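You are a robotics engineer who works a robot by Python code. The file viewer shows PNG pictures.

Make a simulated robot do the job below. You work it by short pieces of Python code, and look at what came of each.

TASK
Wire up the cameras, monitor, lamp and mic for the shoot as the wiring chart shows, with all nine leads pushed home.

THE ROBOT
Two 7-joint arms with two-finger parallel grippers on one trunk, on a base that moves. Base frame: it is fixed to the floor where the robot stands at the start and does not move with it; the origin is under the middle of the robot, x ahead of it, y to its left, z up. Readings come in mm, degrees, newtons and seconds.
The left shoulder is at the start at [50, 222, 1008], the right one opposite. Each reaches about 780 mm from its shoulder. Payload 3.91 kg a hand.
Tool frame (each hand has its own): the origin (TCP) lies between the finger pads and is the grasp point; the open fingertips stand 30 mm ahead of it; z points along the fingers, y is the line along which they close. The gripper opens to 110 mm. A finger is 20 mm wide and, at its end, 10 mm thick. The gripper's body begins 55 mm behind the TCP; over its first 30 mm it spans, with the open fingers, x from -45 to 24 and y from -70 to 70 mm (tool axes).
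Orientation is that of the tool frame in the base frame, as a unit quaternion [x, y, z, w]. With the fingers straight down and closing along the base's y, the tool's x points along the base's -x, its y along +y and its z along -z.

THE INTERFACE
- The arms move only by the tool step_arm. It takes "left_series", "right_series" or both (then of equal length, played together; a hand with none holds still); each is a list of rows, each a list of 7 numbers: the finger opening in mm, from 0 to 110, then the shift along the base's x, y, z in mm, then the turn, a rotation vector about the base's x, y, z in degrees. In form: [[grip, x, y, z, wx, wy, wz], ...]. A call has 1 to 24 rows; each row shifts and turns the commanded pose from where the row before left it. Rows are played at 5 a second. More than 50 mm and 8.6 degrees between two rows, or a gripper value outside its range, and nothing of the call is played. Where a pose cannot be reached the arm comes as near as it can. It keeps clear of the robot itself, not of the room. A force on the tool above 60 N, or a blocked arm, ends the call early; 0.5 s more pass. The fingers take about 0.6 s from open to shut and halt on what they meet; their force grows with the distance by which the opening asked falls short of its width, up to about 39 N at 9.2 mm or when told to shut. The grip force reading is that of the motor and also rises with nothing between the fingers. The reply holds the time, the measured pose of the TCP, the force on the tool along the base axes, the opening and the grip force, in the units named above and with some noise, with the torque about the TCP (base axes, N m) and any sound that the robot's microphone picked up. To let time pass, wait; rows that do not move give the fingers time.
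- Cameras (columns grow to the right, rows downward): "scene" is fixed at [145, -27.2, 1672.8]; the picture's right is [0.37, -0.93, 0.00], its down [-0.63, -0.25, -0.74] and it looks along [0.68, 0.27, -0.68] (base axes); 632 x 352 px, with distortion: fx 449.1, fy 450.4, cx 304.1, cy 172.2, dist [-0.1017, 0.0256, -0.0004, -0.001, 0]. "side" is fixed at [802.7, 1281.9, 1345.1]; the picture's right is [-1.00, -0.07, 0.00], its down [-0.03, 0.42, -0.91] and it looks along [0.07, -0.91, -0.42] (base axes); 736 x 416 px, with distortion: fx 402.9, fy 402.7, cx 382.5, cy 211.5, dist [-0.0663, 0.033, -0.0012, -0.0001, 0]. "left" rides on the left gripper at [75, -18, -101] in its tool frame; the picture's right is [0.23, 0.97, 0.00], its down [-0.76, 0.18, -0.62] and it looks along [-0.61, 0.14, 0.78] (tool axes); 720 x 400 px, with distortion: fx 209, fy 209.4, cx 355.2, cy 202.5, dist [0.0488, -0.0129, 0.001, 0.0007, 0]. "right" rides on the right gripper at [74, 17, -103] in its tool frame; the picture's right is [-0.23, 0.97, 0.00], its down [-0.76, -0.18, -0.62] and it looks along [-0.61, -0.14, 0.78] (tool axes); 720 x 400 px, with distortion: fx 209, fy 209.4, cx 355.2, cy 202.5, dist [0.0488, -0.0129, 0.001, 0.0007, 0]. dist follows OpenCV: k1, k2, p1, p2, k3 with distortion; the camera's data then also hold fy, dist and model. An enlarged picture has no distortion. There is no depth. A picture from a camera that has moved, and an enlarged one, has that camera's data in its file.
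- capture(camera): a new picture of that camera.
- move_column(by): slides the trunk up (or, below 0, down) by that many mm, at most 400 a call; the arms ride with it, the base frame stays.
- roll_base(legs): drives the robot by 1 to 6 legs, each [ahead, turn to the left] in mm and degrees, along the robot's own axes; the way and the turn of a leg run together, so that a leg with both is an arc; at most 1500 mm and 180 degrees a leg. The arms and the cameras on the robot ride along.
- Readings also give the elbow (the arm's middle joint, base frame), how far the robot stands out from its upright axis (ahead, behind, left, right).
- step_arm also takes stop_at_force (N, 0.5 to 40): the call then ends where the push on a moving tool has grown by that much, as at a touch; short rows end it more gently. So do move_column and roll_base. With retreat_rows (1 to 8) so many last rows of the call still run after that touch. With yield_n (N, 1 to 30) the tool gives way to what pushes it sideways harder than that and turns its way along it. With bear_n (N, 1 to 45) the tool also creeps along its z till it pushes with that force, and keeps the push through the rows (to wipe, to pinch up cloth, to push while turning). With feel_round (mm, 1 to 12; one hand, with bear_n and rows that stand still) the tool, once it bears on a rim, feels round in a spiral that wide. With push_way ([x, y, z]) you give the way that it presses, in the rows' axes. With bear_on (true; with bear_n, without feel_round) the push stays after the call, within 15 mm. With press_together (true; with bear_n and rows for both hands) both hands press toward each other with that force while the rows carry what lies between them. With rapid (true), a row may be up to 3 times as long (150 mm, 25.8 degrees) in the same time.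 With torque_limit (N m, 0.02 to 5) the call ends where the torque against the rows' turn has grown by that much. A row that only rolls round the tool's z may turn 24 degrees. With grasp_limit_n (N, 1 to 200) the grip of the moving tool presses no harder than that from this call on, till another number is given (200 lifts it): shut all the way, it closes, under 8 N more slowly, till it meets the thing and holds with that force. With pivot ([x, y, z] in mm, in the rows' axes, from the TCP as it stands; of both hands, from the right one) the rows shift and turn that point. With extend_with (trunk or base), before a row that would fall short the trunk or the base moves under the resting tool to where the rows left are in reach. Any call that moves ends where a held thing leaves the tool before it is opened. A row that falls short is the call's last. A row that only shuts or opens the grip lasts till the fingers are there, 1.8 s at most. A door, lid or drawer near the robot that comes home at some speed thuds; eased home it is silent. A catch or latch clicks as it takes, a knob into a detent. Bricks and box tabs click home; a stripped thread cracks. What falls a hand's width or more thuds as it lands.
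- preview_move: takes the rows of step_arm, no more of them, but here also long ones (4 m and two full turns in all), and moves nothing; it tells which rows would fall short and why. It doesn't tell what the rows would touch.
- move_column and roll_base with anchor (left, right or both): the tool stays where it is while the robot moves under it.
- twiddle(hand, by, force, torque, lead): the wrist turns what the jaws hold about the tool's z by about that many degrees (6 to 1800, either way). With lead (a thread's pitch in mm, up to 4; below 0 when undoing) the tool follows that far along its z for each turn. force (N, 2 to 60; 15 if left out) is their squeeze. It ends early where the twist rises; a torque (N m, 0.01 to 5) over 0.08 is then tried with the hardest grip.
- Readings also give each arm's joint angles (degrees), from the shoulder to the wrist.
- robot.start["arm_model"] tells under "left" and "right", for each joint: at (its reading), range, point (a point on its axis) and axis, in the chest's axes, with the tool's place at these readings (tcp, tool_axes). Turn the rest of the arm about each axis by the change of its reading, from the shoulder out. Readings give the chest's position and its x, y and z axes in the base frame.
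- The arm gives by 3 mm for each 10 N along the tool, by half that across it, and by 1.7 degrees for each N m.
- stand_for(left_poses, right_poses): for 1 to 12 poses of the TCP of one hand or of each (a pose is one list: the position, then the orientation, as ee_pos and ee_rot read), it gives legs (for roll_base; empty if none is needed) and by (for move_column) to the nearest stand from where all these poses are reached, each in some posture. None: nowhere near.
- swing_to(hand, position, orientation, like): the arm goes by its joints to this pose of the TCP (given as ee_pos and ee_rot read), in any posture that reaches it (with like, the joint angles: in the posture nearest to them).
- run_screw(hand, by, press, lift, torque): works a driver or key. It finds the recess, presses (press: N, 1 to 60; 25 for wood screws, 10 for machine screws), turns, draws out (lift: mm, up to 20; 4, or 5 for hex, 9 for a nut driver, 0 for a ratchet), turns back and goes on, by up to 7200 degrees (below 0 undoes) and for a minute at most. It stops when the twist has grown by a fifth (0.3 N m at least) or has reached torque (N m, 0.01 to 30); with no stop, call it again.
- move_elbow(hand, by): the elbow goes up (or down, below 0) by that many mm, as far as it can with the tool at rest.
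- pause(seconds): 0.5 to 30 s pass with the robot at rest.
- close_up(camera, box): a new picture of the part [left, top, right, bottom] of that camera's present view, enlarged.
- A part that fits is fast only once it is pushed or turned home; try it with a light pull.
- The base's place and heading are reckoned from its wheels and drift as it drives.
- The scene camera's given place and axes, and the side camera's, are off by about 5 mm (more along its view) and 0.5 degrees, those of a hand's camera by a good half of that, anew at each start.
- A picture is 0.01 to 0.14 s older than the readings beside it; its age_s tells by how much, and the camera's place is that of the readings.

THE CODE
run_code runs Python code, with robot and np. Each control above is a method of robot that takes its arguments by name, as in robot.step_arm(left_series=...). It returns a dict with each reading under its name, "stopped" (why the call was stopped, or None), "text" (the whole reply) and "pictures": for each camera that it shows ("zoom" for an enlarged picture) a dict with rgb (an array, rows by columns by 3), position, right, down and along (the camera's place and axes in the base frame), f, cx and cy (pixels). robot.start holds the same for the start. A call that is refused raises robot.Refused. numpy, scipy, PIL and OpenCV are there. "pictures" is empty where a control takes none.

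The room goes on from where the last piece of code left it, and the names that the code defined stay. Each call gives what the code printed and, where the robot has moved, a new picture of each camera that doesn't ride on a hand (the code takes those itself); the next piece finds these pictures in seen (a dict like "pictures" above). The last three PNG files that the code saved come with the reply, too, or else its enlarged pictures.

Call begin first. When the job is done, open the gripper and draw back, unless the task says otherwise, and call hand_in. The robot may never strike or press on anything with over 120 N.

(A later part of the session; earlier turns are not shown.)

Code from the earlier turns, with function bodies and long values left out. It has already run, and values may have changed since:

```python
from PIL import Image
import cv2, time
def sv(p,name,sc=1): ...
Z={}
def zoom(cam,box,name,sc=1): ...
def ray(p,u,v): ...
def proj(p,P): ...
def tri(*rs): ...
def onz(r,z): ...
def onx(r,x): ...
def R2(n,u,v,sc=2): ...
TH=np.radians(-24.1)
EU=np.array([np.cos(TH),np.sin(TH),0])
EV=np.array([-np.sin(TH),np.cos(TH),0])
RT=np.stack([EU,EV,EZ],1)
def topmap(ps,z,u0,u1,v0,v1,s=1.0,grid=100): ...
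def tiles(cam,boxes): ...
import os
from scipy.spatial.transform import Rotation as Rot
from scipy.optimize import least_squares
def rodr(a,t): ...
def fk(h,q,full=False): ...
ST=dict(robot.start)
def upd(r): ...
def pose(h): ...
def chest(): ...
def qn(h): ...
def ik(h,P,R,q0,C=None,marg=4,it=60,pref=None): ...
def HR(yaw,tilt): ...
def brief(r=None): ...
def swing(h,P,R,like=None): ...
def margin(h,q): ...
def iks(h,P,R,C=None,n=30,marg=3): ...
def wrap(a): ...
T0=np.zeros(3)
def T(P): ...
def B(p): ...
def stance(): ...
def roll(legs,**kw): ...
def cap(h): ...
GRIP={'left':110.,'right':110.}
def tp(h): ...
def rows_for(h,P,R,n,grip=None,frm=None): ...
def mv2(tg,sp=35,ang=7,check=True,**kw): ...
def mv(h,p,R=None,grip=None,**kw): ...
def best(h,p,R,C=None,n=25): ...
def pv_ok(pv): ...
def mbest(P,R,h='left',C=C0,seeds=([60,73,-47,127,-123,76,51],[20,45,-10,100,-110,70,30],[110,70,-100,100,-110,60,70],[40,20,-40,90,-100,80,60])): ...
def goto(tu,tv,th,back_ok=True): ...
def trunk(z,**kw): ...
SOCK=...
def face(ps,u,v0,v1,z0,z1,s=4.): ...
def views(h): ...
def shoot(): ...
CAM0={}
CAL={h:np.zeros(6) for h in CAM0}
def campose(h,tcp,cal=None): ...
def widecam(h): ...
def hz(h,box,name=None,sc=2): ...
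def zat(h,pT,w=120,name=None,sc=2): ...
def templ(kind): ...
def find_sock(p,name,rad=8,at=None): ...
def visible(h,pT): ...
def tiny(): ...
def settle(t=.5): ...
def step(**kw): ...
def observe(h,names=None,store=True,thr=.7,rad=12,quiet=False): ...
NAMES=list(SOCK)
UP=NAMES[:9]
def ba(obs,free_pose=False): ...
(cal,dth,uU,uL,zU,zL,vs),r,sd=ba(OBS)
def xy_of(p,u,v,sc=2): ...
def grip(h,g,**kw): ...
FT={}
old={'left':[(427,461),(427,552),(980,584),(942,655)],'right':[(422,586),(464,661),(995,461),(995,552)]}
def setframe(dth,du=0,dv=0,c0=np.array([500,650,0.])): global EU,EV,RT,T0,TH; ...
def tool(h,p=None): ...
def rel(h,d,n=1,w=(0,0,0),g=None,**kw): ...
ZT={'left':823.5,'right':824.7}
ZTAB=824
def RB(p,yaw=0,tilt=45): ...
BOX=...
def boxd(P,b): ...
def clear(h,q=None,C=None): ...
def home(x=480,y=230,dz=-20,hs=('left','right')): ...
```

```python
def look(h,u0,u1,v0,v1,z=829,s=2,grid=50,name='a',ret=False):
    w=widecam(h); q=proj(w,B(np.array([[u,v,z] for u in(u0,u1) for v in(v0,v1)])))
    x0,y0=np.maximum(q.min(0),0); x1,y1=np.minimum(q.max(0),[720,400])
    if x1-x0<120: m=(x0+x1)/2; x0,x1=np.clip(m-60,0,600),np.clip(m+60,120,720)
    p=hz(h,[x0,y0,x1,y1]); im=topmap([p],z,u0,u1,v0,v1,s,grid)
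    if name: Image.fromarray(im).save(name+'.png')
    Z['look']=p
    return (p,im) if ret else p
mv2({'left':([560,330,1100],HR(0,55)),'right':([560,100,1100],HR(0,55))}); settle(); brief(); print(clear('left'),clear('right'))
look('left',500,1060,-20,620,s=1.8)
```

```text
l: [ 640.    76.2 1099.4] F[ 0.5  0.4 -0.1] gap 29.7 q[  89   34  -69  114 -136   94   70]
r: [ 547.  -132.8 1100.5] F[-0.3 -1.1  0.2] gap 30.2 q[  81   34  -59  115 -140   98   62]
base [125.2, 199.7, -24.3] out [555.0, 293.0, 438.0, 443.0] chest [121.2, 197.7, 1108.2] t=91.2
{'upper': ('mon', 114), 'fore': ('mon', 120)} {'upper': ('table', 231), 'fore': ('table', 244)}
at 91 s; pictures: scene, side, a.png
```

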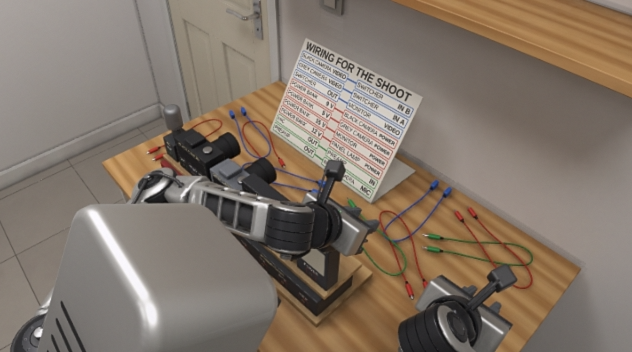

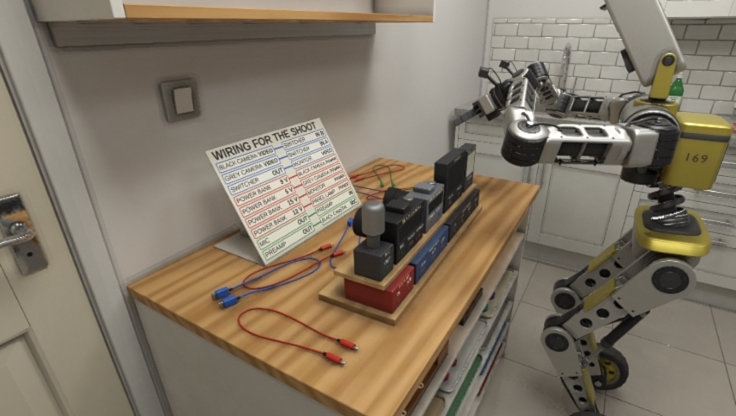

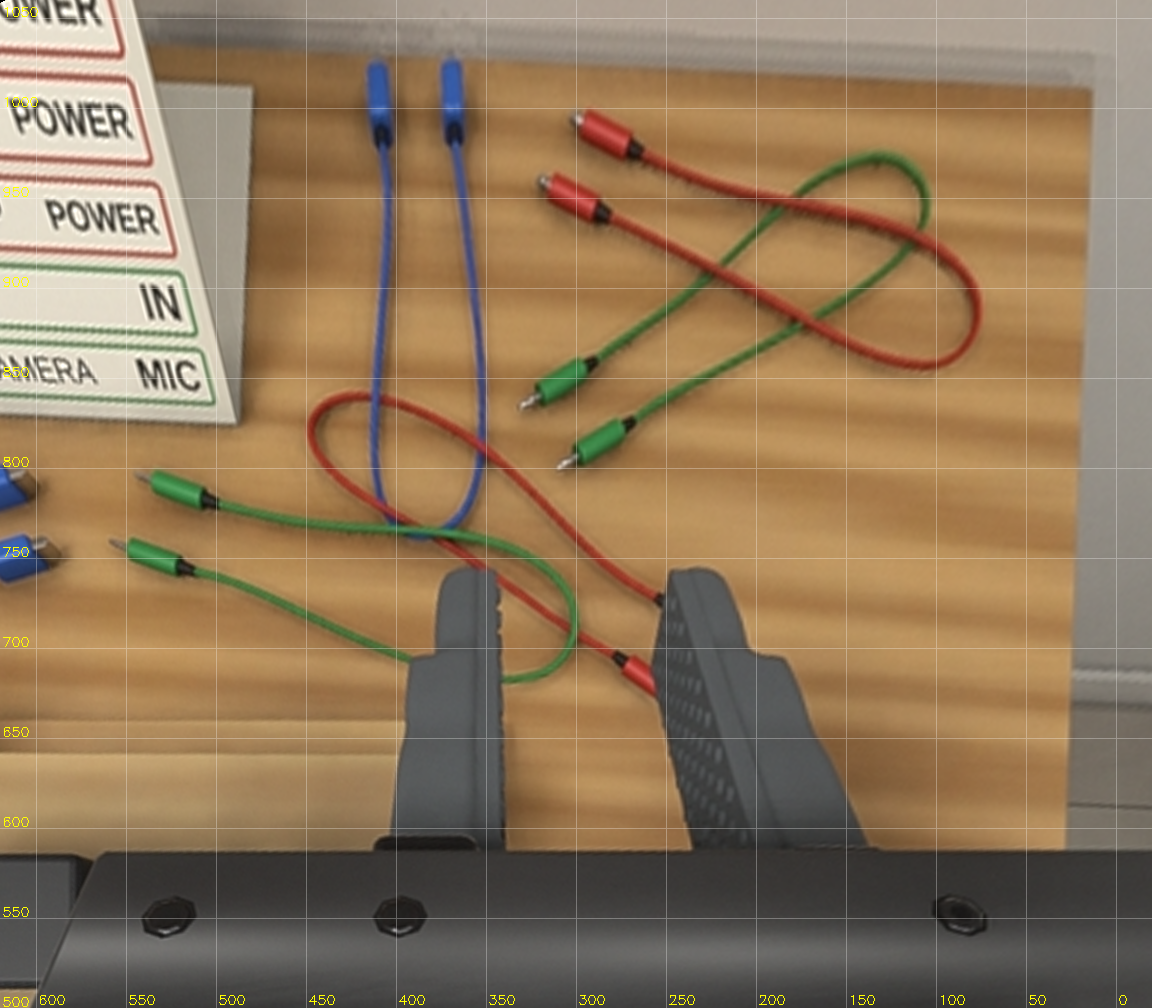

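```python
BOX={'mic':(508,570,888,948,1050),'cams':(508,635,615,880,1005),'mon':(508,555,357,612,1050),'shelf':(485,620,355,952,912),'board':(473,660,340,962,838),'table':(350,1075,0,1145,823)}
def hand_pts(h,g):
    s=-1 if h=='left' else 1; P=[]
    for x in(-45,-10,24):
        for y in(-70,-35,0,35,70):
            for z in(-55,-80,-100): P.append([x,y if (x>-40 or abs(y)<40) else y*.6,z])
    for z in(-110,-150,-190,-225):
        for a in np.radians(np.arange(0,360,30)): P.append([45*np.cos(a),45*np.sin(a),z])
    for dx in(-18,25):
        for dy in(-20,20):
            for dz in(-35,5): P.append([75+dx,17*s+dy,-101+dz])
    for sy in(-1,1):
        for x in(-10,10):
            P+= [[x,sy*(g/2+10),25],[x,sy*(g/2+18),0],[x*1.4,sy*(g/2+20),-40]]
    return np.array(P,float)
def chart_d(P):
    # leaning plate from (830,824) to (990,1090), v 485..915, with the space behind it
    n=np.array([-266,160.])/np.hypot(266,160); d=(P[:,0]-826)*n[0]+(P[:,2]-824)*n[1]
    dv=np.maximum(np.maximum(482-P[:,1],P[:,1]-920),0); dz=np.maximum(P[:,2]-1095,0)
    return np.sqrt(np.maximum(d,0)**2+dv**2+dz**2)
def hclear(h,p,R,g=None,skip=('table',)):
    P=hand_pts(h,GRIP[h] if g is None else g)@R.T+p; d={k:boxd(P,b).min() for k,b in BOX.items() if k not in skip}; d['chart']=chart_d(P).min()
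    d['wallshelf']=np.hypot(np.maximum(770-P[:,0],0),np.maximum(1350-P[:,2],0)).min(); d['wall']=(1015-P[:,0]).min()
    k=min(d,key=d.get); return k,int(d[k])
CORN=np.array([-9.4,0,30.])
def tcp_for(c,R): return np.array(c,float)-R@CORN
R=HR(32,48); p=tcp_for([737,309,ZTAB],R); print(hclear('right',p,R,16))
mv('left',*RB([450,330,1160])); trunk(1070)
mv('right',p+[-20,-12,130],R,16); print(clear('right'),clear('left'))
mv('right',p+[0,0,35],R,16); settle(); print(clear('right')); brief()
look('right',660,820,220,400,z=827,s=5,grid=20)
```

```text
('shelf', 31)
{'upper': ('table', 154), 'fore': ('mon', 104)} {'upper': ('table', 252), 'fore': ('mon', 206)}
{'upper': ('table', 123), 'fore': ('mon', 90)}
l: [ 672.9  315.4 1122.4] F[-0.4  0.4  0.1] gap 29.7 q[  94   73  -54  115 -102   92   39]
r: [778.3 -21.7 884.5] F[ 0.5  1.  -0.9] gap 15.9 q[  76   -6  -67   38 -126   46   12]
base [125.2, 199.7, -24.3] out [722.0, 293.0, 570.0, 293.0] chest [120.8, 197.8, 1070.6] t=98.2
at 98 s; pictures: scene, side, a.png
```

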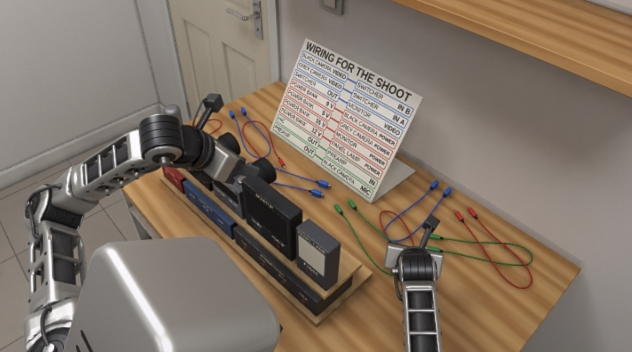

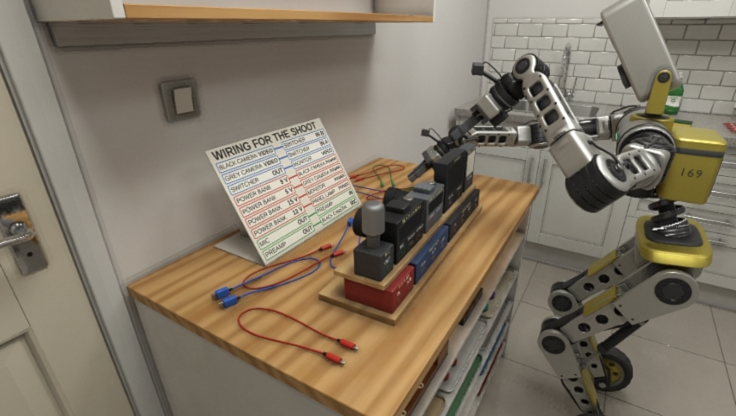

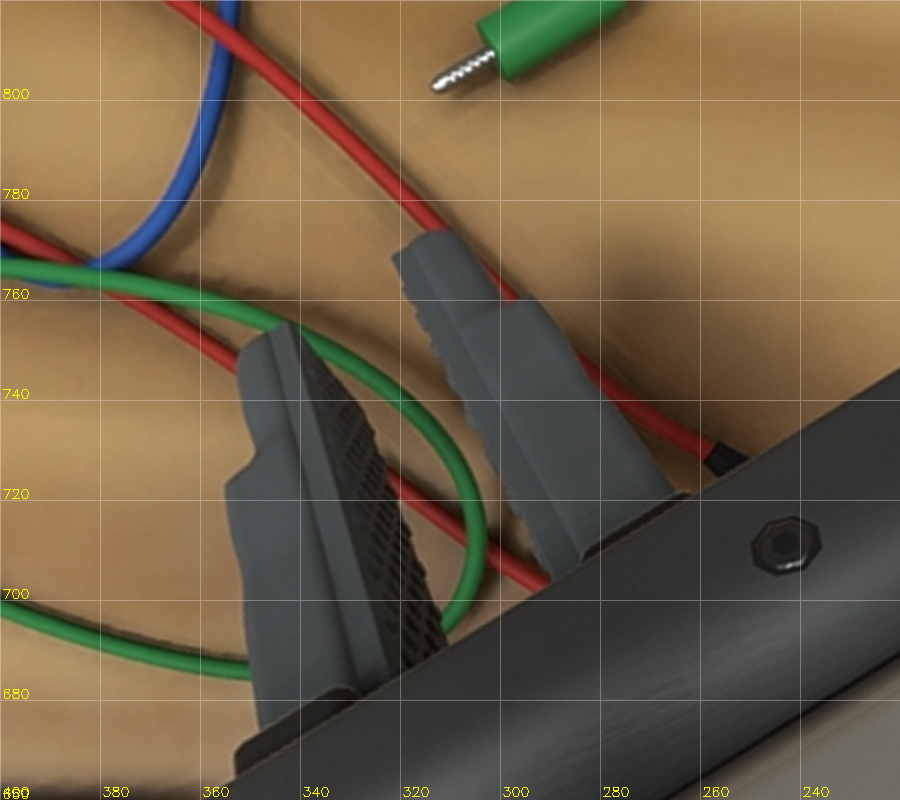

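```python
def fine(h,p,R,tol=.4,it=3,**kw):
    """bring the true tool pose (from the camera's pose) to p,R by small relative steps"""
    for i in range(it):
        settle(); P,Rc=tool(h); d=np.array(p)-P; w=Rot.from_matrix(R@Rc.T).as_rotvec(degrees=True)
        if np.linalg.norm(d)<tol and np.linalg.norm(w)<.3: break
        n=max(1,int(np.ceil(np.linalg.norm(d)/12)),int(np.ceil(np.linalg.norm(w)/4))); r=rel(h,d,n,w,**kw)
        if r['stopped']: break
    return d
def touch_close(h,down,f=3,close=0,lift=.3):
    n=int(np.ceil(down/2)); r=upd(robot.step_arm(**{h+'_series':[[float(GRIP[h]),0,0,-down/n,0,0,0]]*n},stop_at_force=f))
    settle(); P,R=tool(h); c=P+R@CORN; print('touch' if r['stopped'] else 'NO TOUCH','corner',c.round(1),'F',ST[h+'_contact_force'])
    return c
def shut(h,**kw):
    step(**{h+'_series':[[0,0,0,0,0,0,0]]*3},**kw); settle(); print('gap',ST[h+'_finger_gap'],'gripF',ST[h+'_grip_force'],'F',ST[h+'_contact_force'])
R=HR(45,48); p=tcp_for([741.5,319,ZTAB+14],R); print(hclear('right',p-[0,0,14],R,10))
mv('right',p+[0,0,5],R,10); fine('right',p,R)
look('right',700,780,280,360,z=829,s=7,grid=20,name='a')
c=touch_close('right',18)
look('right',700,780,280,360,z=829,s=7,grid=20,name='b')
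Image.fromarray(np.hstack([np.array(Image.open(n+'.png')) for n in 'ab'])).save('c.png'); os.remove('a.png'); os.remove('b.png')
```

```text
('shelf', 41)
touch corner [741. 320. 828.] F [-0.4, -0.3, 0.9]
at 105 s; pictures: scene, side, c.png
```

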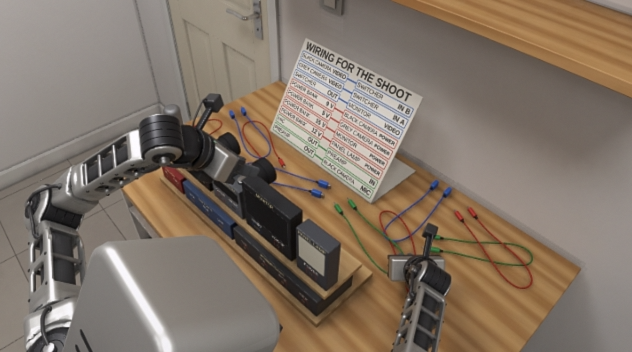

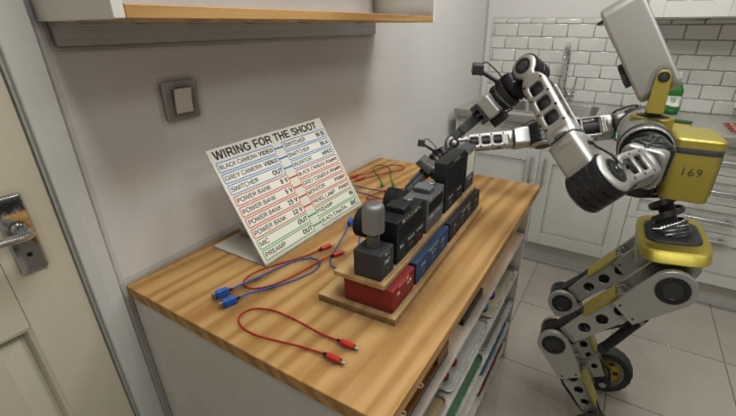

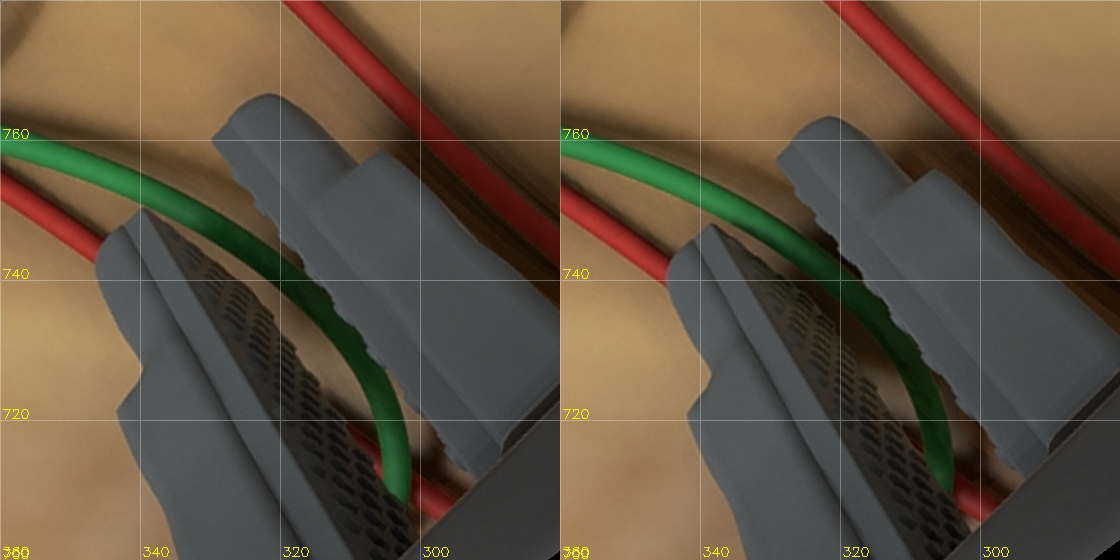

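```python
rel('right',[0,0,-1.5],1,g=6); shut('right')
rel('right',[-10,-15,60],4); settle(); print(ST['right_finger_gap'],ST['right_contact_force'])
zoom('scene',[300,170,520,310],'a',1.5)
```

```text
gap 2.2 gripF 38.8 F [-1.2, -0.8, 3.5]
2.2 [0.0, 0.6, 0.6]
at 109 s; pictures: scene, side, a.png
```

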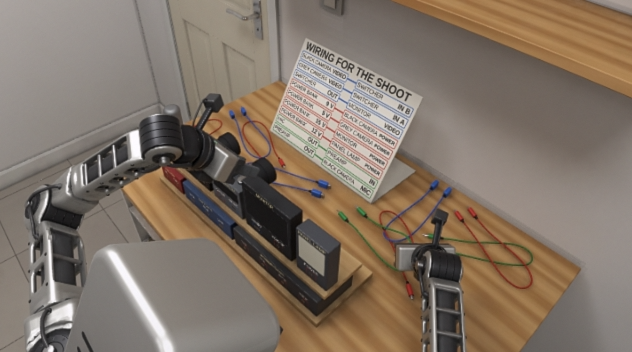

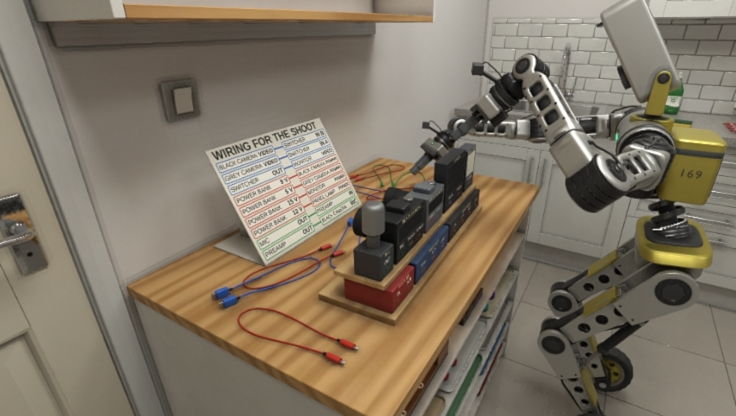

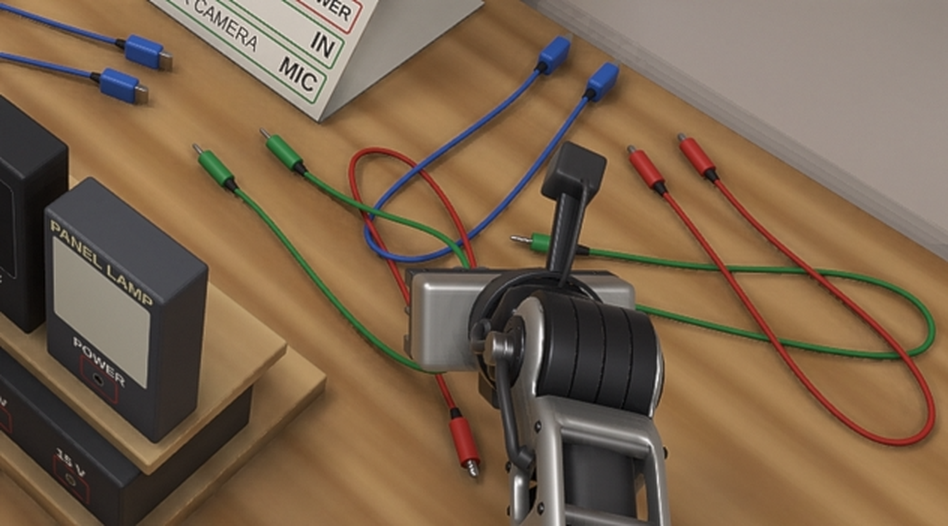

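```python
mv('right',[710,290,1080],HR(45,48),sp=20); trunk(1170); mv('right',[640,220,1200],HR(75,45),sp=15); settle(1.5); brief()
zoom('side',[330,60,530,220],'a',1.5); zoom('scene',[330,130,560,330],'b',1.5)
```

```text
l: [ 672.6  314.9 1224.7] F[-0.4 -0.1  0.1] gap 29.7 q[  94   73  -54  116 -102   92   39]
r: [ 668.8  -58.9 1201.5] F[ 0.3 -0.2 -0.2] gap 2.2 q[ 93  10 -53  48 -86  84 -36]
base [125.2, 199.7, -24.3] out [653.0, 293.0, 570.0, 332.0] chest [121.2, 197.2, 1173.0] t=116.9
at 118 s; pictures: scene, side, a.png, b.png
```

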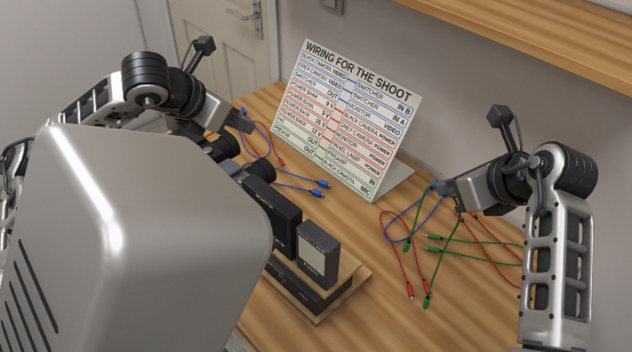

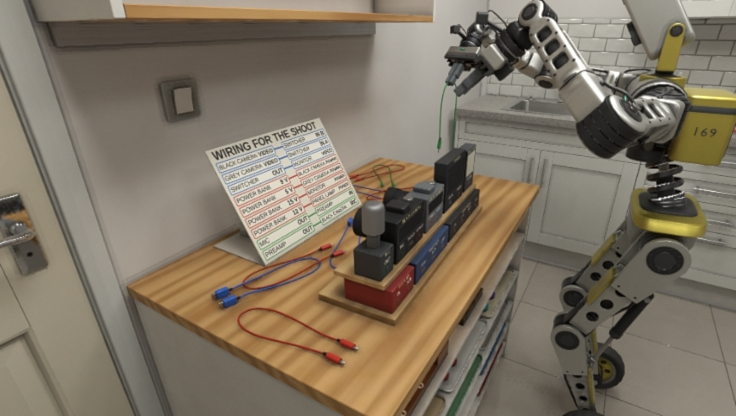

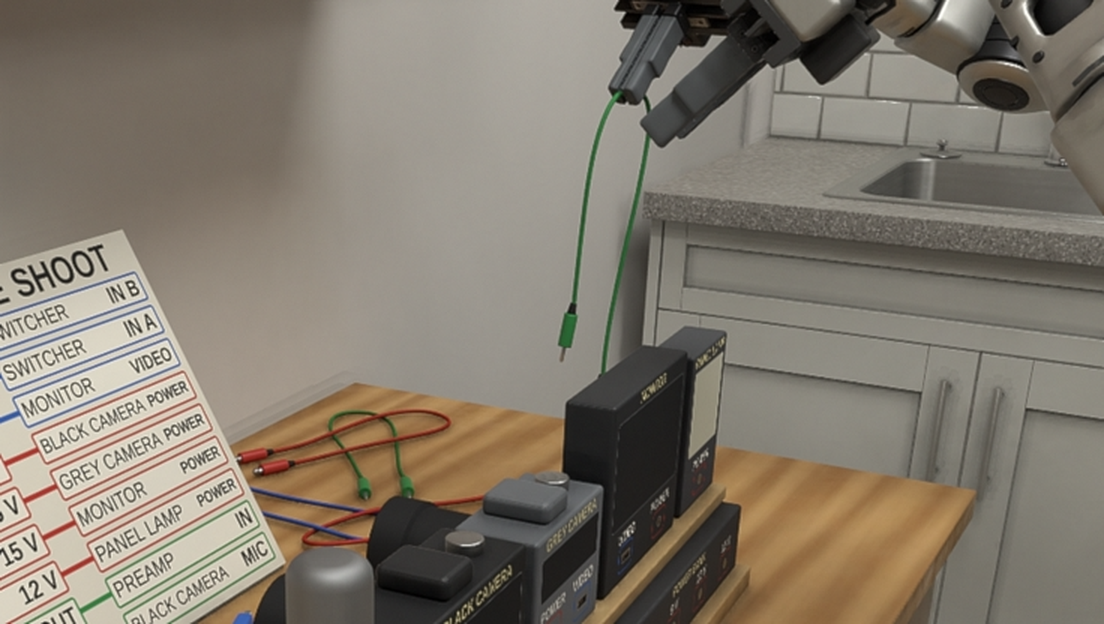

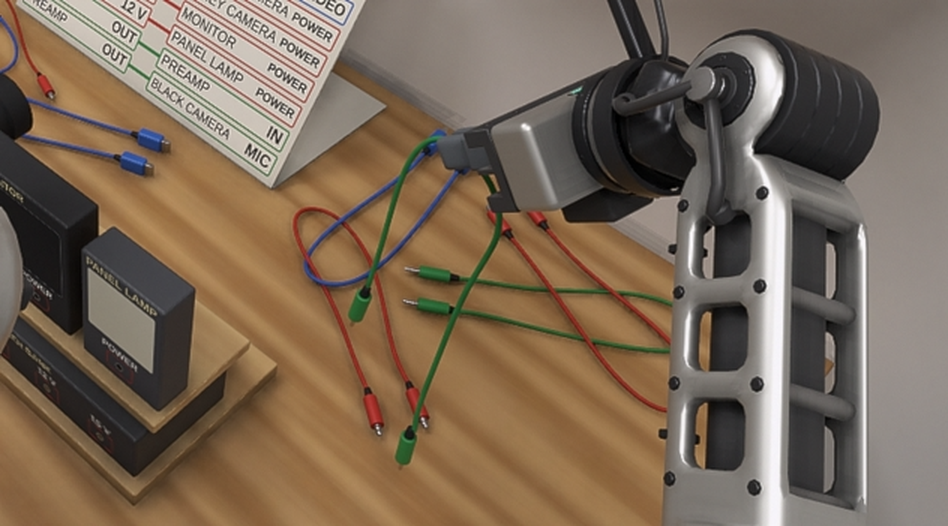

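```python
mv('right',[660,120,1180],HR(90,45),sp=15); settle(1)
mv('right',[400,120,900],sp=14); mv('right',[375,120,862],sp=12); settle(); brief()
mv('left',[500,220,1150],HR(0,45)); settle()
look('left',330,780,0,360,s=2)
```

```text
Traceback (most recent call last):
  File "code35", line 2, in <module>
    mv('right',[660,120,1180],HR(90,45),sp=15); settle(1)
    ~~^^^^^^^^^^^^^^^^^^^^^^^^^^^^^^^^^^^^^^^^
  File "code15", line 37, in mv
    def mv(h,p,R=None,grip=None,**kw): return mv2({h:(p,R,grip)},**kw)
                                              ~~~^^^^^^^^^^^^^^^^^^^^^
  File "code15", line 28, in mv2
    if not pv_ok(pv): raise RuntimeError('preview: '+pv['text'])
                      ^^^^^^^^^^^^^^^^^^^^^^^^^^^^^^^^^^^^^^^^^^
RuntimeError: preview: right hand would fall short: row 7 (row 7: joint 4 at its end (1 is at the shoulder); short by 10.0 mm and 2.0 degrees; the last pose is in reach with the trunk moved by 50.0 mm; with extend_with the robot looks for a place from which the rows are in reach)
at 120 s; pictures: scene, side
```

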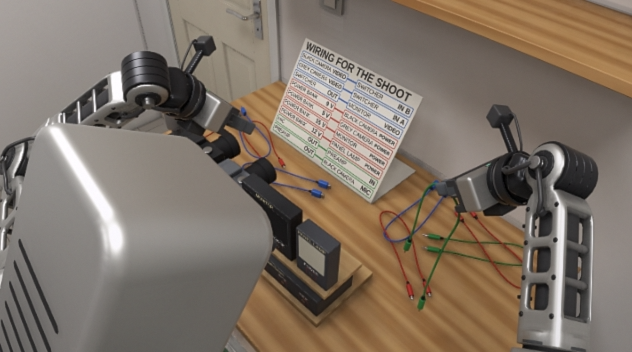

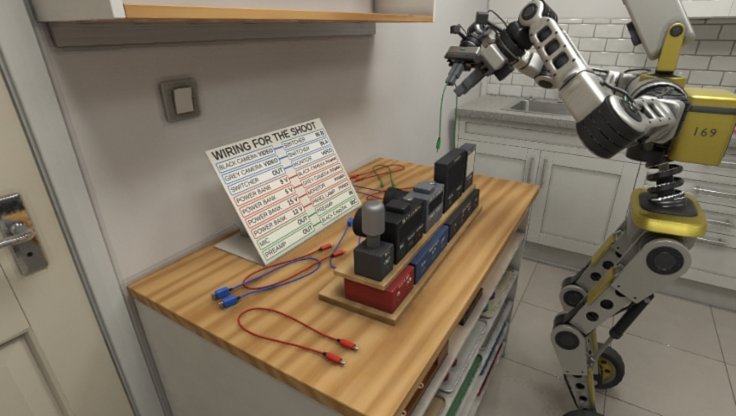

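```python
mv('right',[650,130,1180],HR(72,45),sp=15); settle(1)
mv('right',[400,120,900],HR(88,45),sp=14); mv('right',[375,120,862],sp=12); settle(); brief()
mv('left',[500,220,1150],HR(0,45)); settle()
look('left',330,780,0,360,s=2)
```

```text
l: [ 672.6  314.9 1224.7] F[ 0.3 -0.5  0.4] gap 29.7 q[  94   73  -54  116 -102   92   39]
r: [387.6 -40.4 861.9] F[ 0.3 -0.9  0.4] gap 2.1 q[ 31  56 -58 118 -94  51 -46]
base [125.2, 199.7, -24.3] out [481.0, 293.0, 570.0, 531.0] chest [121.2, 197.3, 1173.0] t=134.8
at 138 s; pictures: scene, side, a.png
```

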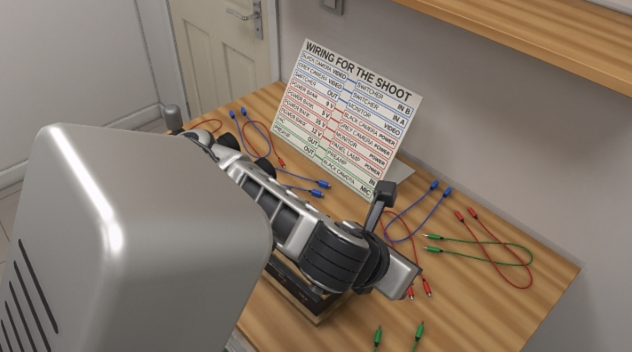

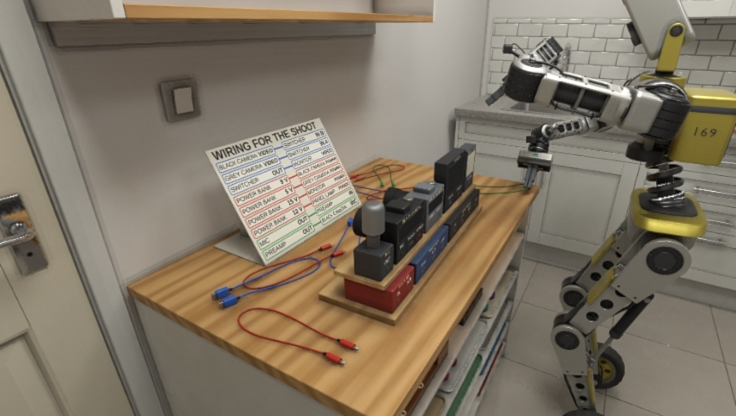

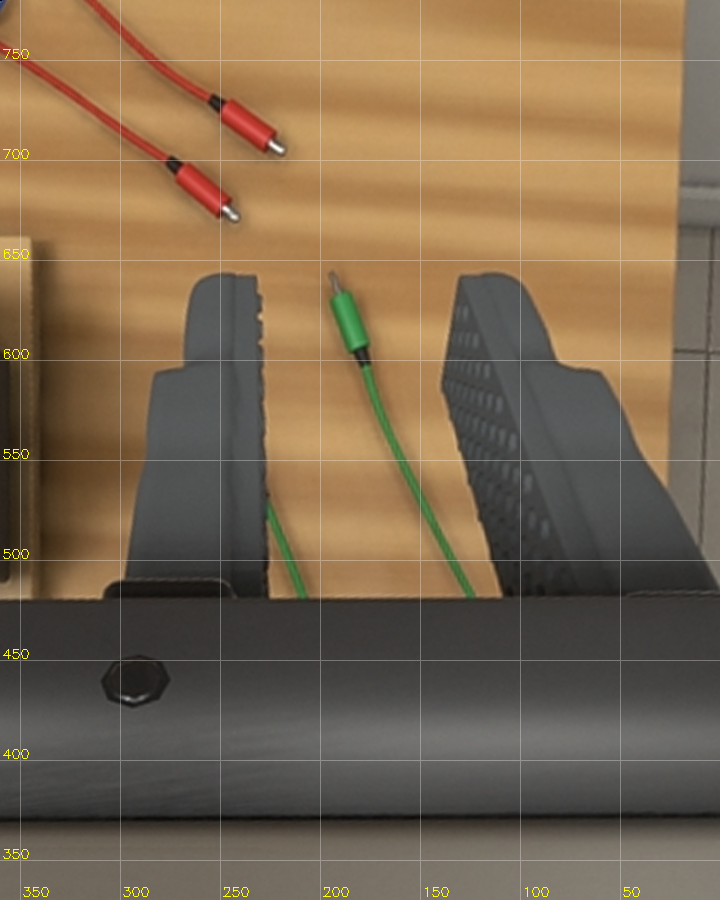

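```python
def opn(h,g,n=3): return step(**{h+'_series':[[float(g),0,0,0,0,0,0]]*n})
opn('right',24); rel('right',[0,-20,70],3)
mv('right',[480,-60,1050],HR(30,45)); 
def colmask(im,k):
    a=im.astype(np.float32)+1; r,g,b=a[...,0],a[...,1],a[...,2]
    if k=='g': m=(g>1.22*r)&(g>1.15*b)&(g>22)
    if k=='r': m=(r>1.85*g)&(r>1.8*b)&(r>45)&(g<1.45*b+8)
    if k=='b': m=(b>1.5*r)&(b>1.2*g)&(b>35)
    return m.astype(np.uint8)
def plugs(p,k,u0,u1,v0,v1,z,s=5,name='a',grid=20):
    im=topmap([p],z,u0,u1,v0,v1,s,0); m=colmask(im,k)
    m=cv2.morphologyEx(m,cv2.MORPH_CLOSE,cv2.getStructuringElement(cv2.MORPH_ELLIPSE,(int(2*s)|1,)*2))
    o=cv2.morphologyEx(m,cv2.MORPH_OPEN,cv2.getStructuringElement(cv2.MORPH_ELLIPSE,(int(7*s)|1,)*2))
    n,lab,st,cen=cv2.connectedComponentsWithStats(o); out=[]; vis=topmap([p],z,u0,u1,v0,v1,s,grid)
    for i in range(1,n):
        if st[i,4]<120*s*s: continue
        ys,xs=np.nonzero(lab==i); P=np.stack([u1-ys/s,v1-xs/s],1); c=P.mean(0); w,V=np.linalg.eigh(np.cov((P-c).T)); d=V[:,1]
        a=(P-c)@d; L=a.max()-a.min()
        # side edges over the middle part give the heading
        nn=np.array([-d[1],d[0]]); b=(P-c)@nn; A=[];M=[];W=[]
        for t in np.arange(-L/2+5,L/2-5,1.):
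            k_=np.abs(a-t)<.5
            if k_.any(): A.append(t); M.append((b[k_].max()+b[k_].min())/2); W.append(b[k_].max()-b[k_].min())
        if len(A)>5:
            sl,ic=np.polyfit(A,M,1); c=c+nn*ic+d*(a.max()+a.min())/2; d=(d+nn*sl)/np.hypot(1,sl)
        def cab(sg):
            Q=np.array([c+sg*d*t+np.array([-d[1],d[0]])*e for t in np.arange(L/2+10,L/2+22,1.) for e in np.arange(-6,6.1,1)])
            yy=np.clip(((u1-Q[:,0])*s).astype(int),0,m.shape[0]-1); xx=np.clip(((v1-Q[:,1])*s).astype(int),0,m.shape[1]-1); return m[yy,xx].mean()
        if cab(1)>cab(-1): d=-d
        out.append(dict(c=c,d=d,yaw=np.degrees(np.arctan2(d[1],d[0])),L=L,W=np.median(W) if W else 0))
        px=lambda q:(int(round((v1-q[1])*s)),int(round((u1-q[0])*s)))
        cv2.line(vis,px(c-d*L/2),px(c+d*L/2),(255,255,255),1); cv2.circle(vis,px(c),2,(255,255,0),-1); cv2.circle(vis,px(c+d*L/2),3,(0,255,255),-1)
    if name: Image.fromarray(vis).save(name+'.png')
    for o_ in out: print('plug',o_['c'].round(1),'yaw',round(o_['yaw'],1),'L',round(o_['L'],1),'W',round(o_['W'],1))
    return out
trunk(1080)
mv('left',[530,220,930],HR(10,45),70); settle(); print(clear('left'),hclear('left',*tp('left')))
p=look('left',510,670,150,290,name=None); pl=plugs(p,'g',510,670,150,290,ZTAB+6)
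```

```text
WARN right off by 4.1
{'upper': ('mon', 69), 'fore': ('mon', 70)} ('mon', 73)
plug [620.  187.8] yaw 20.1 L 30.3 W 11.9
plug [552.7 239.9] yaw 30.1 L 29.4 W 11.5
at 146 s; pictures: scene, side, a.png
```

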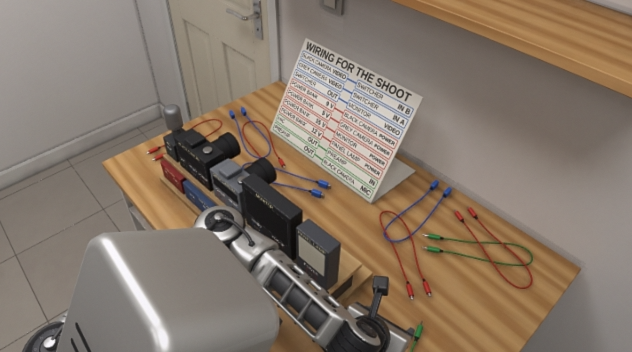

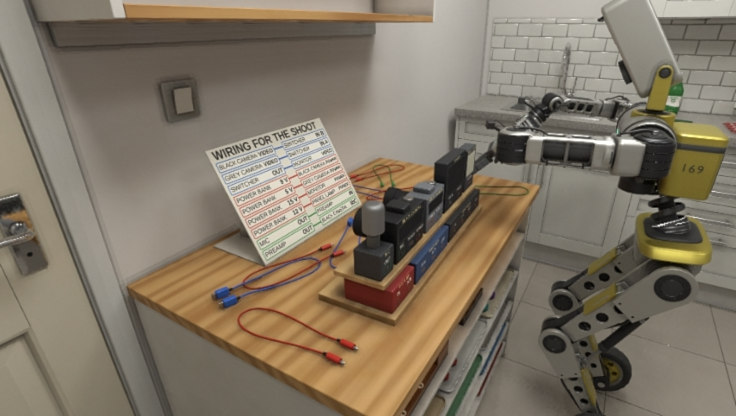

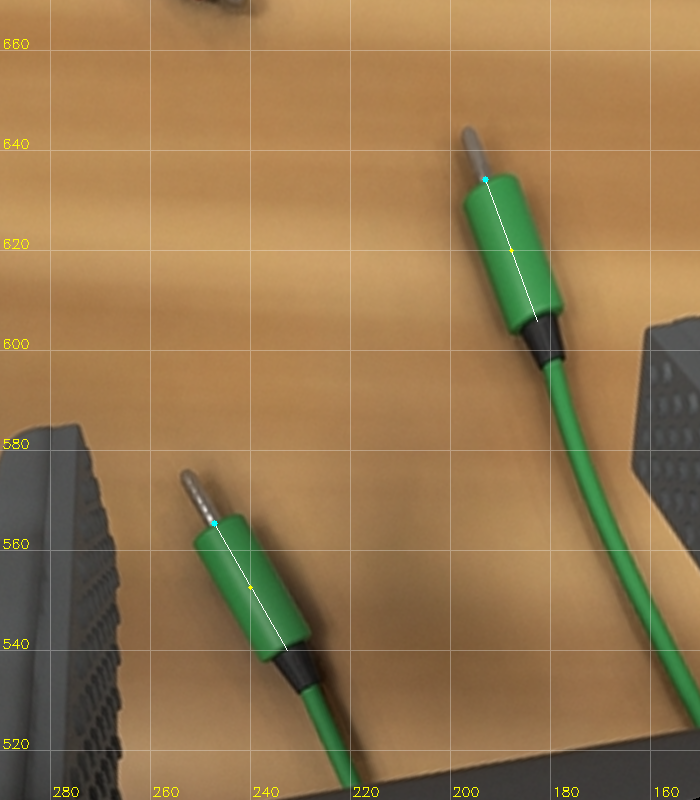

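```python
PK={'g':dict(r=5.75,W=11.5,L=28.5,tip=26.5),'r':dict(r=6.5,W=13,L=30,tip=25),'b':dict(r=5.5,W=20,L=28,tip=24)}
HELD={}
def near_plug(h,k,c,half=32,name='a',s=8):
    z=ZT[h]+PK[k]['r']; b=(c[0]-half,c[0]+half,c[1]-half,c[1]+half)
    p=look(h,*b,z=z,name=None); pl=plugs(p,k,*b,z,s=s,name=name,grid=10)
    pl=[o for o in pl if np.linalg.norm(o['c']-c[:2])<18]
    return (min(pl,key=lambda o:np.linalg.norm(o['c']-c[:2])) if pl else None),p
def hover(h,k,c,yaw,extra=16,up=22,back=4):
    d=np.array([np.cos(np.radians(yaw)),np.sin(np.radians(yaw))]); R=HR(yaw,45)
    p=tcp_for([*(np.array(c)-back*d),ZT[h]+up],R); print('clear',hclear(h,p-[0,0,up],R,PK[k]['W']+extra))
    P0,R0=tp(h)
    if np.linalg.norm((P0-p)[:2])>40 or Rot.from_matrix(R0@R.T).magnitude()>.3: mv(h,p+[0,0,40],R,PK[k]['W']+extra)
    mv(h,p,R,PK[k]['W']+extra,sp=20); settle(); print(clear(h))
    o,_=near_plug(h,k,np.array(c)); return o
def take(h,k,o,back=4,up=14):
    R=HR(o['yaw'],45); p=tcp_for([*(o['c']-back*o['d']),ZT[h]+up],R); fine(h,p,R,tol=.5,it=2)
    c=touch_close(h,up+4)
    g=GRIP[h]; step(**{h+'_series':[[g,0,0,0,0,0,0]]*5},bear_n=2,push_way=[0,0,-1],bear_on=True)
    P,Rt=tool(h); z0=(P+Rt@CORN)[2]; print('table under corner',round(z0,1))
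    shut(h)
    P,Rt=tool(h); z=z0+PK[k]['r']; c=o['c']; b=(c[0]-32,c[0]+32,c[1]-32,c[1]+32)
    p=look(h,*b,z=z,name=None); pl=plugs(p,k,*b,z,s=8,name='b',grid=10); P,Rt=tool(h,p)
    o2=min(pl,key=lambda o_:np.linalg.norm(o_['c']-c)) if pl else o
    cc=Rt.T@(np.array([*o2['c'],z])-P); dd=Rt.T@np.array([*o2['d'],0]); print('in hand: centre',cc.round(1),'dir',dd.round(3),'corner z now',round((P+Rt@CORN)[2],1))
    d0=dd*[1,0,1]; d0/=np.linalg.norm(d0); HELD[h]=dict(k=k,c=cc,d=d0,tip=cc+d0*PK[k]['tip'])
def side_by_side(names,out='c'):
    ims=[np.array(Image.open(n+'.png').convert('RGB')) for n in names]; H=max(i.shape[0] for i in ims)
    im=np.hstack([np.pad(i,((0,H-i.shape[0]),(0,4),(0,0))) for i in ims])
    for n in names: os.remove(n+'.png')
    Image.fromarray(im).save(out+'.png')
o=hover('left','g',[552.7,239.9],30); take('left','g',o); side_by_side('ab')
```

```text
clear ('shelf', 74)
{'upper': ('mon', 66), 'fore': ('mon', 62)}
plug [553.9 240.7] yaw 30.2 L 29.4 W 11.4
touch corner [551.  238.3 824.2] F [0.2, -0.1, -0.6]
table under corner 823.0
gap 10.8 gripF 39.1 F [0.3, 1.7, 3.2]
plug [554.7 240.9] yaw 33.6 L 29.9 W 9.7
in hand: centre [-2.5  0.9 29. ] dir [ 0.703 -0.059  0.708] corner z now 823.2
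at 156 s; pictures: scene, side, c.png
```

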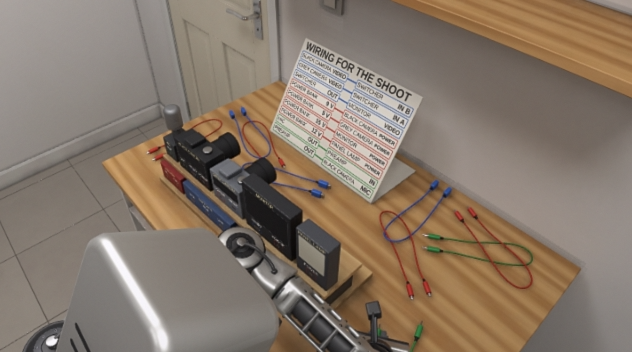

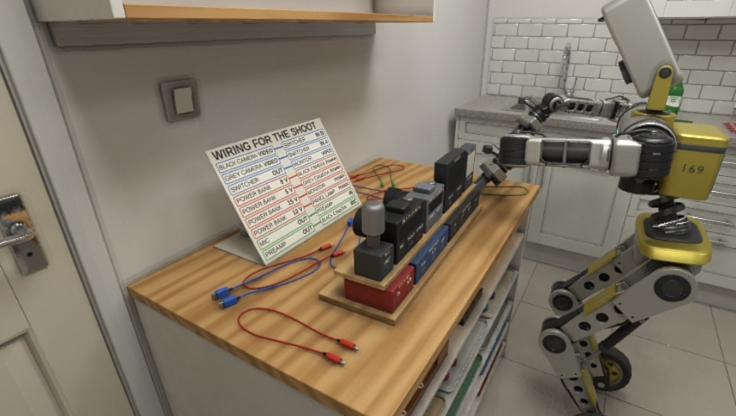

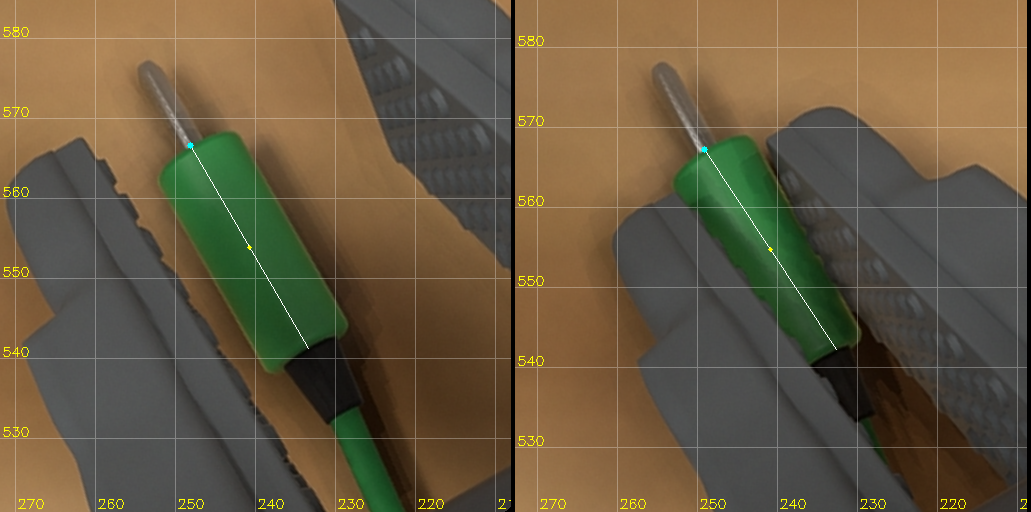

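```python
def setheld(h):
    H=HELD[h]; H['c']=H['c']*[1,0,1]; H['tip']=H['c']+H['d']*PK[H['k']]['tip']
setheld('left')
rel('left',[0,0,50],4); 
for tgt in (([440,385,905],HR(-35,45)),([450,370,930],HR(-50,45))):
    print(hclear('left',np.array(tgt[0]),tgt[1]))
try: mv('left',[440,385,905],HR(-35,45),sp=15)
except RuntimeError as e: print(e)
brief(); print(clear('left'))
```

```text
('shelf', 18)
('shelf', 13)
l: [554.3 172.2 905. ] F[-0.3 -0.4 -1.3] gap 10.8 q[ 103   68 -115  138 -131   44   53]
r: [ 409.1 -248.   958.3] F[-0.4 -0.5  0.2] gap 24.3 q[ 42  83 -37 124 -99  52  11]
base [125.2, 199.8, -24.3] out [482.0, 293.0, 554.0, 582.0] chest [121.1, 197.1, 1082.1] t=160.4
{'upper': ('cams', 252), 'fore': ('mon', 128)}
at 160 s; pictures: scene, side
```

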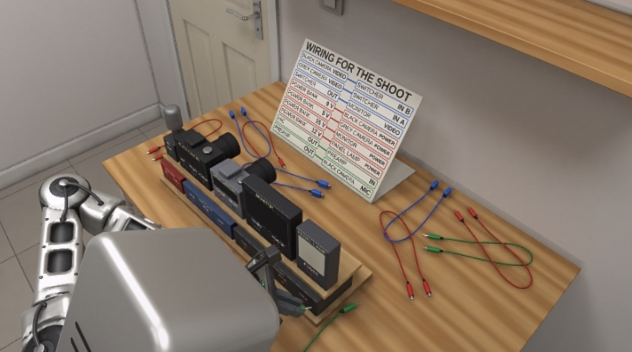

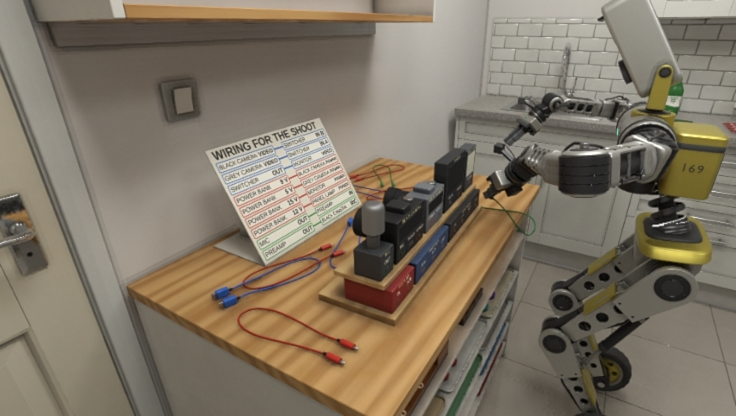

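```python
mv('right',[470,170,1000],HR(20,45),70); settle()
p=look('right',330,680,120,440,name=None); pl=plugs(p,'g',330,680,120,440,ZTAB+6,s=2.5,grid=50)
```

```text
plug [555.5 317. ] yaw -17.3 L 30.2 W 13.5
plug [466.8 426.8] yaw -83.1 L 26.6 W 10.5
at 163 s; pictures: scene, side, a.png
```

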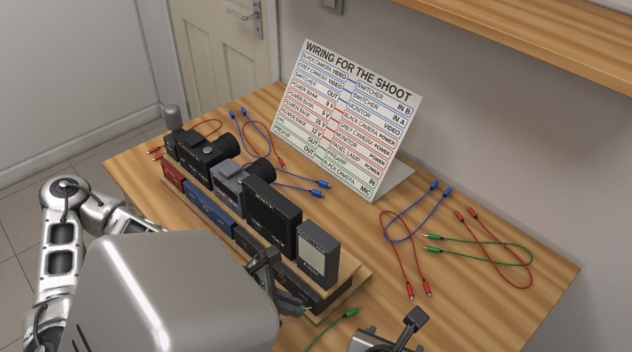

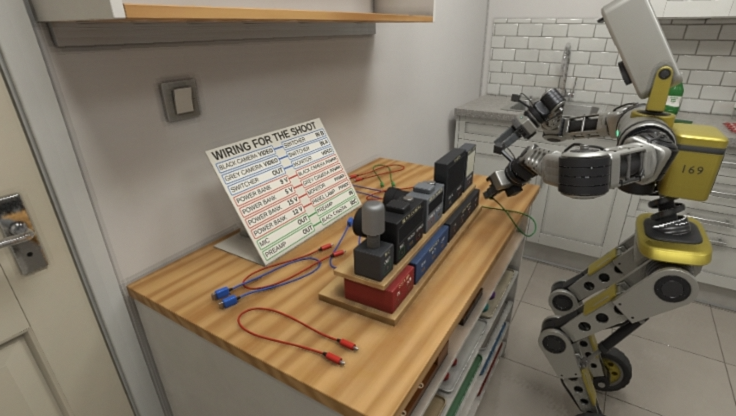

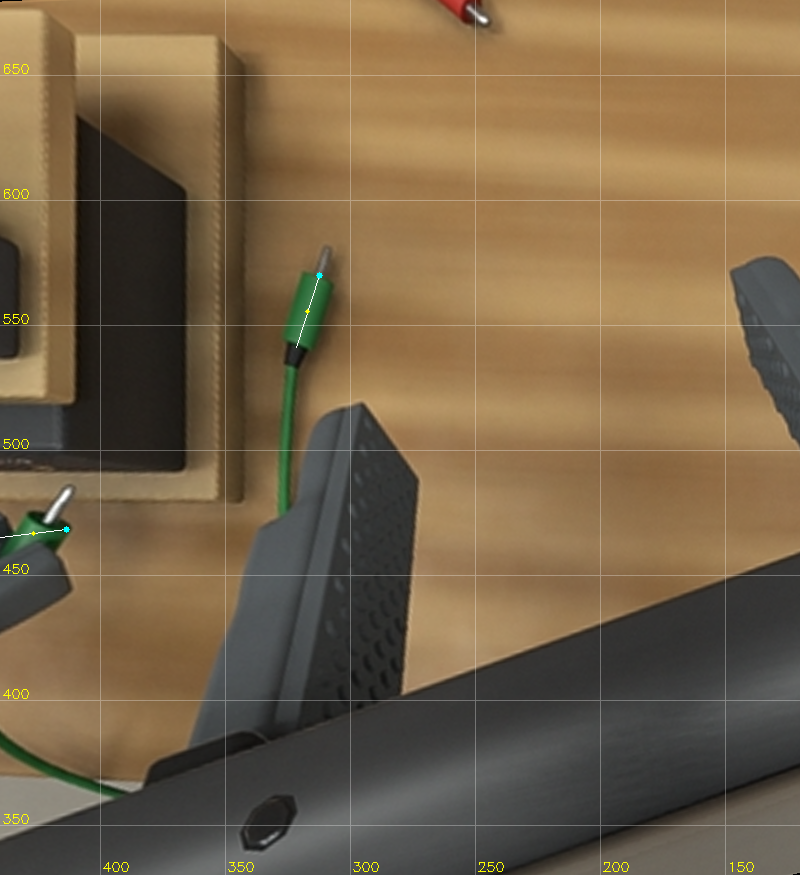

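```python
mv('right',[450,-130,1000],HR(10,45),28)
mv('left',[430,300,1000],HR(-35,45),sp=15); trunk(1200)
mv('left',[470,200,1260],HR(-40,60),sp=15)
mv('left',[540,160,1380],HR(-40,75),sp=15); settle(1); brief()
```

```text
l: [ 553.7  -72.4 1380.1] F[-0.1  0.1 -1.5] gap 10.8 q[ 124   23  -87   95 -110   45   54]
r: [ 350.5 -299.1 1116.7] F[-0.2  0.2 -0.3] gap 28.4 q[  44  101  -37  130 -100   50   30]
base [125.2, 199.7, -24.3] out [539.0, 293.0, 377.0, 583.0] chest [121.4, 196.6, 1198.5] t=177.0
at 177 s; pictures: scene, side
```

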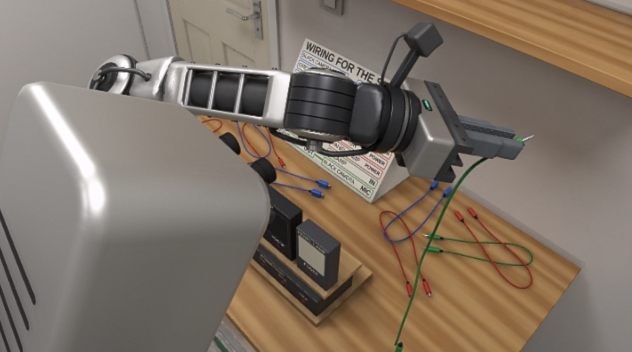

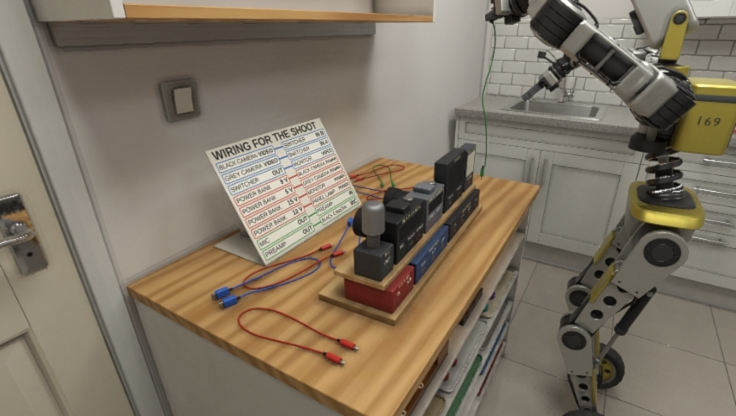

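```python
mv('left',[675,95,1365],HR(-40,75),sp=12); settle(1.5)
mv('left',[560,190,1220],HR(-35,65),sp=12)
mv('left',[440,310,1000],HR(-25,45),sp=14); settle(1); brief()
```

```text
l: [ 524.7  105.9 1001.2] F[ 0.3 -1.1 -0.7] gap 10.8 q[  96   44 -112  136 -147   64   85]
r: [ 350.5 -299.1 1116.7] F[ 0.8  0.1 -0.2] gap 28.4 q[  44  102  -37  130 -100   49   30]
base [125.2, 199.7, -24.3] out [447.0, 293.0, 484.0, 583.0] chest [121.1, 197.6, 1200.9] t=194.7
at 195 s; pictures: scene, side
```

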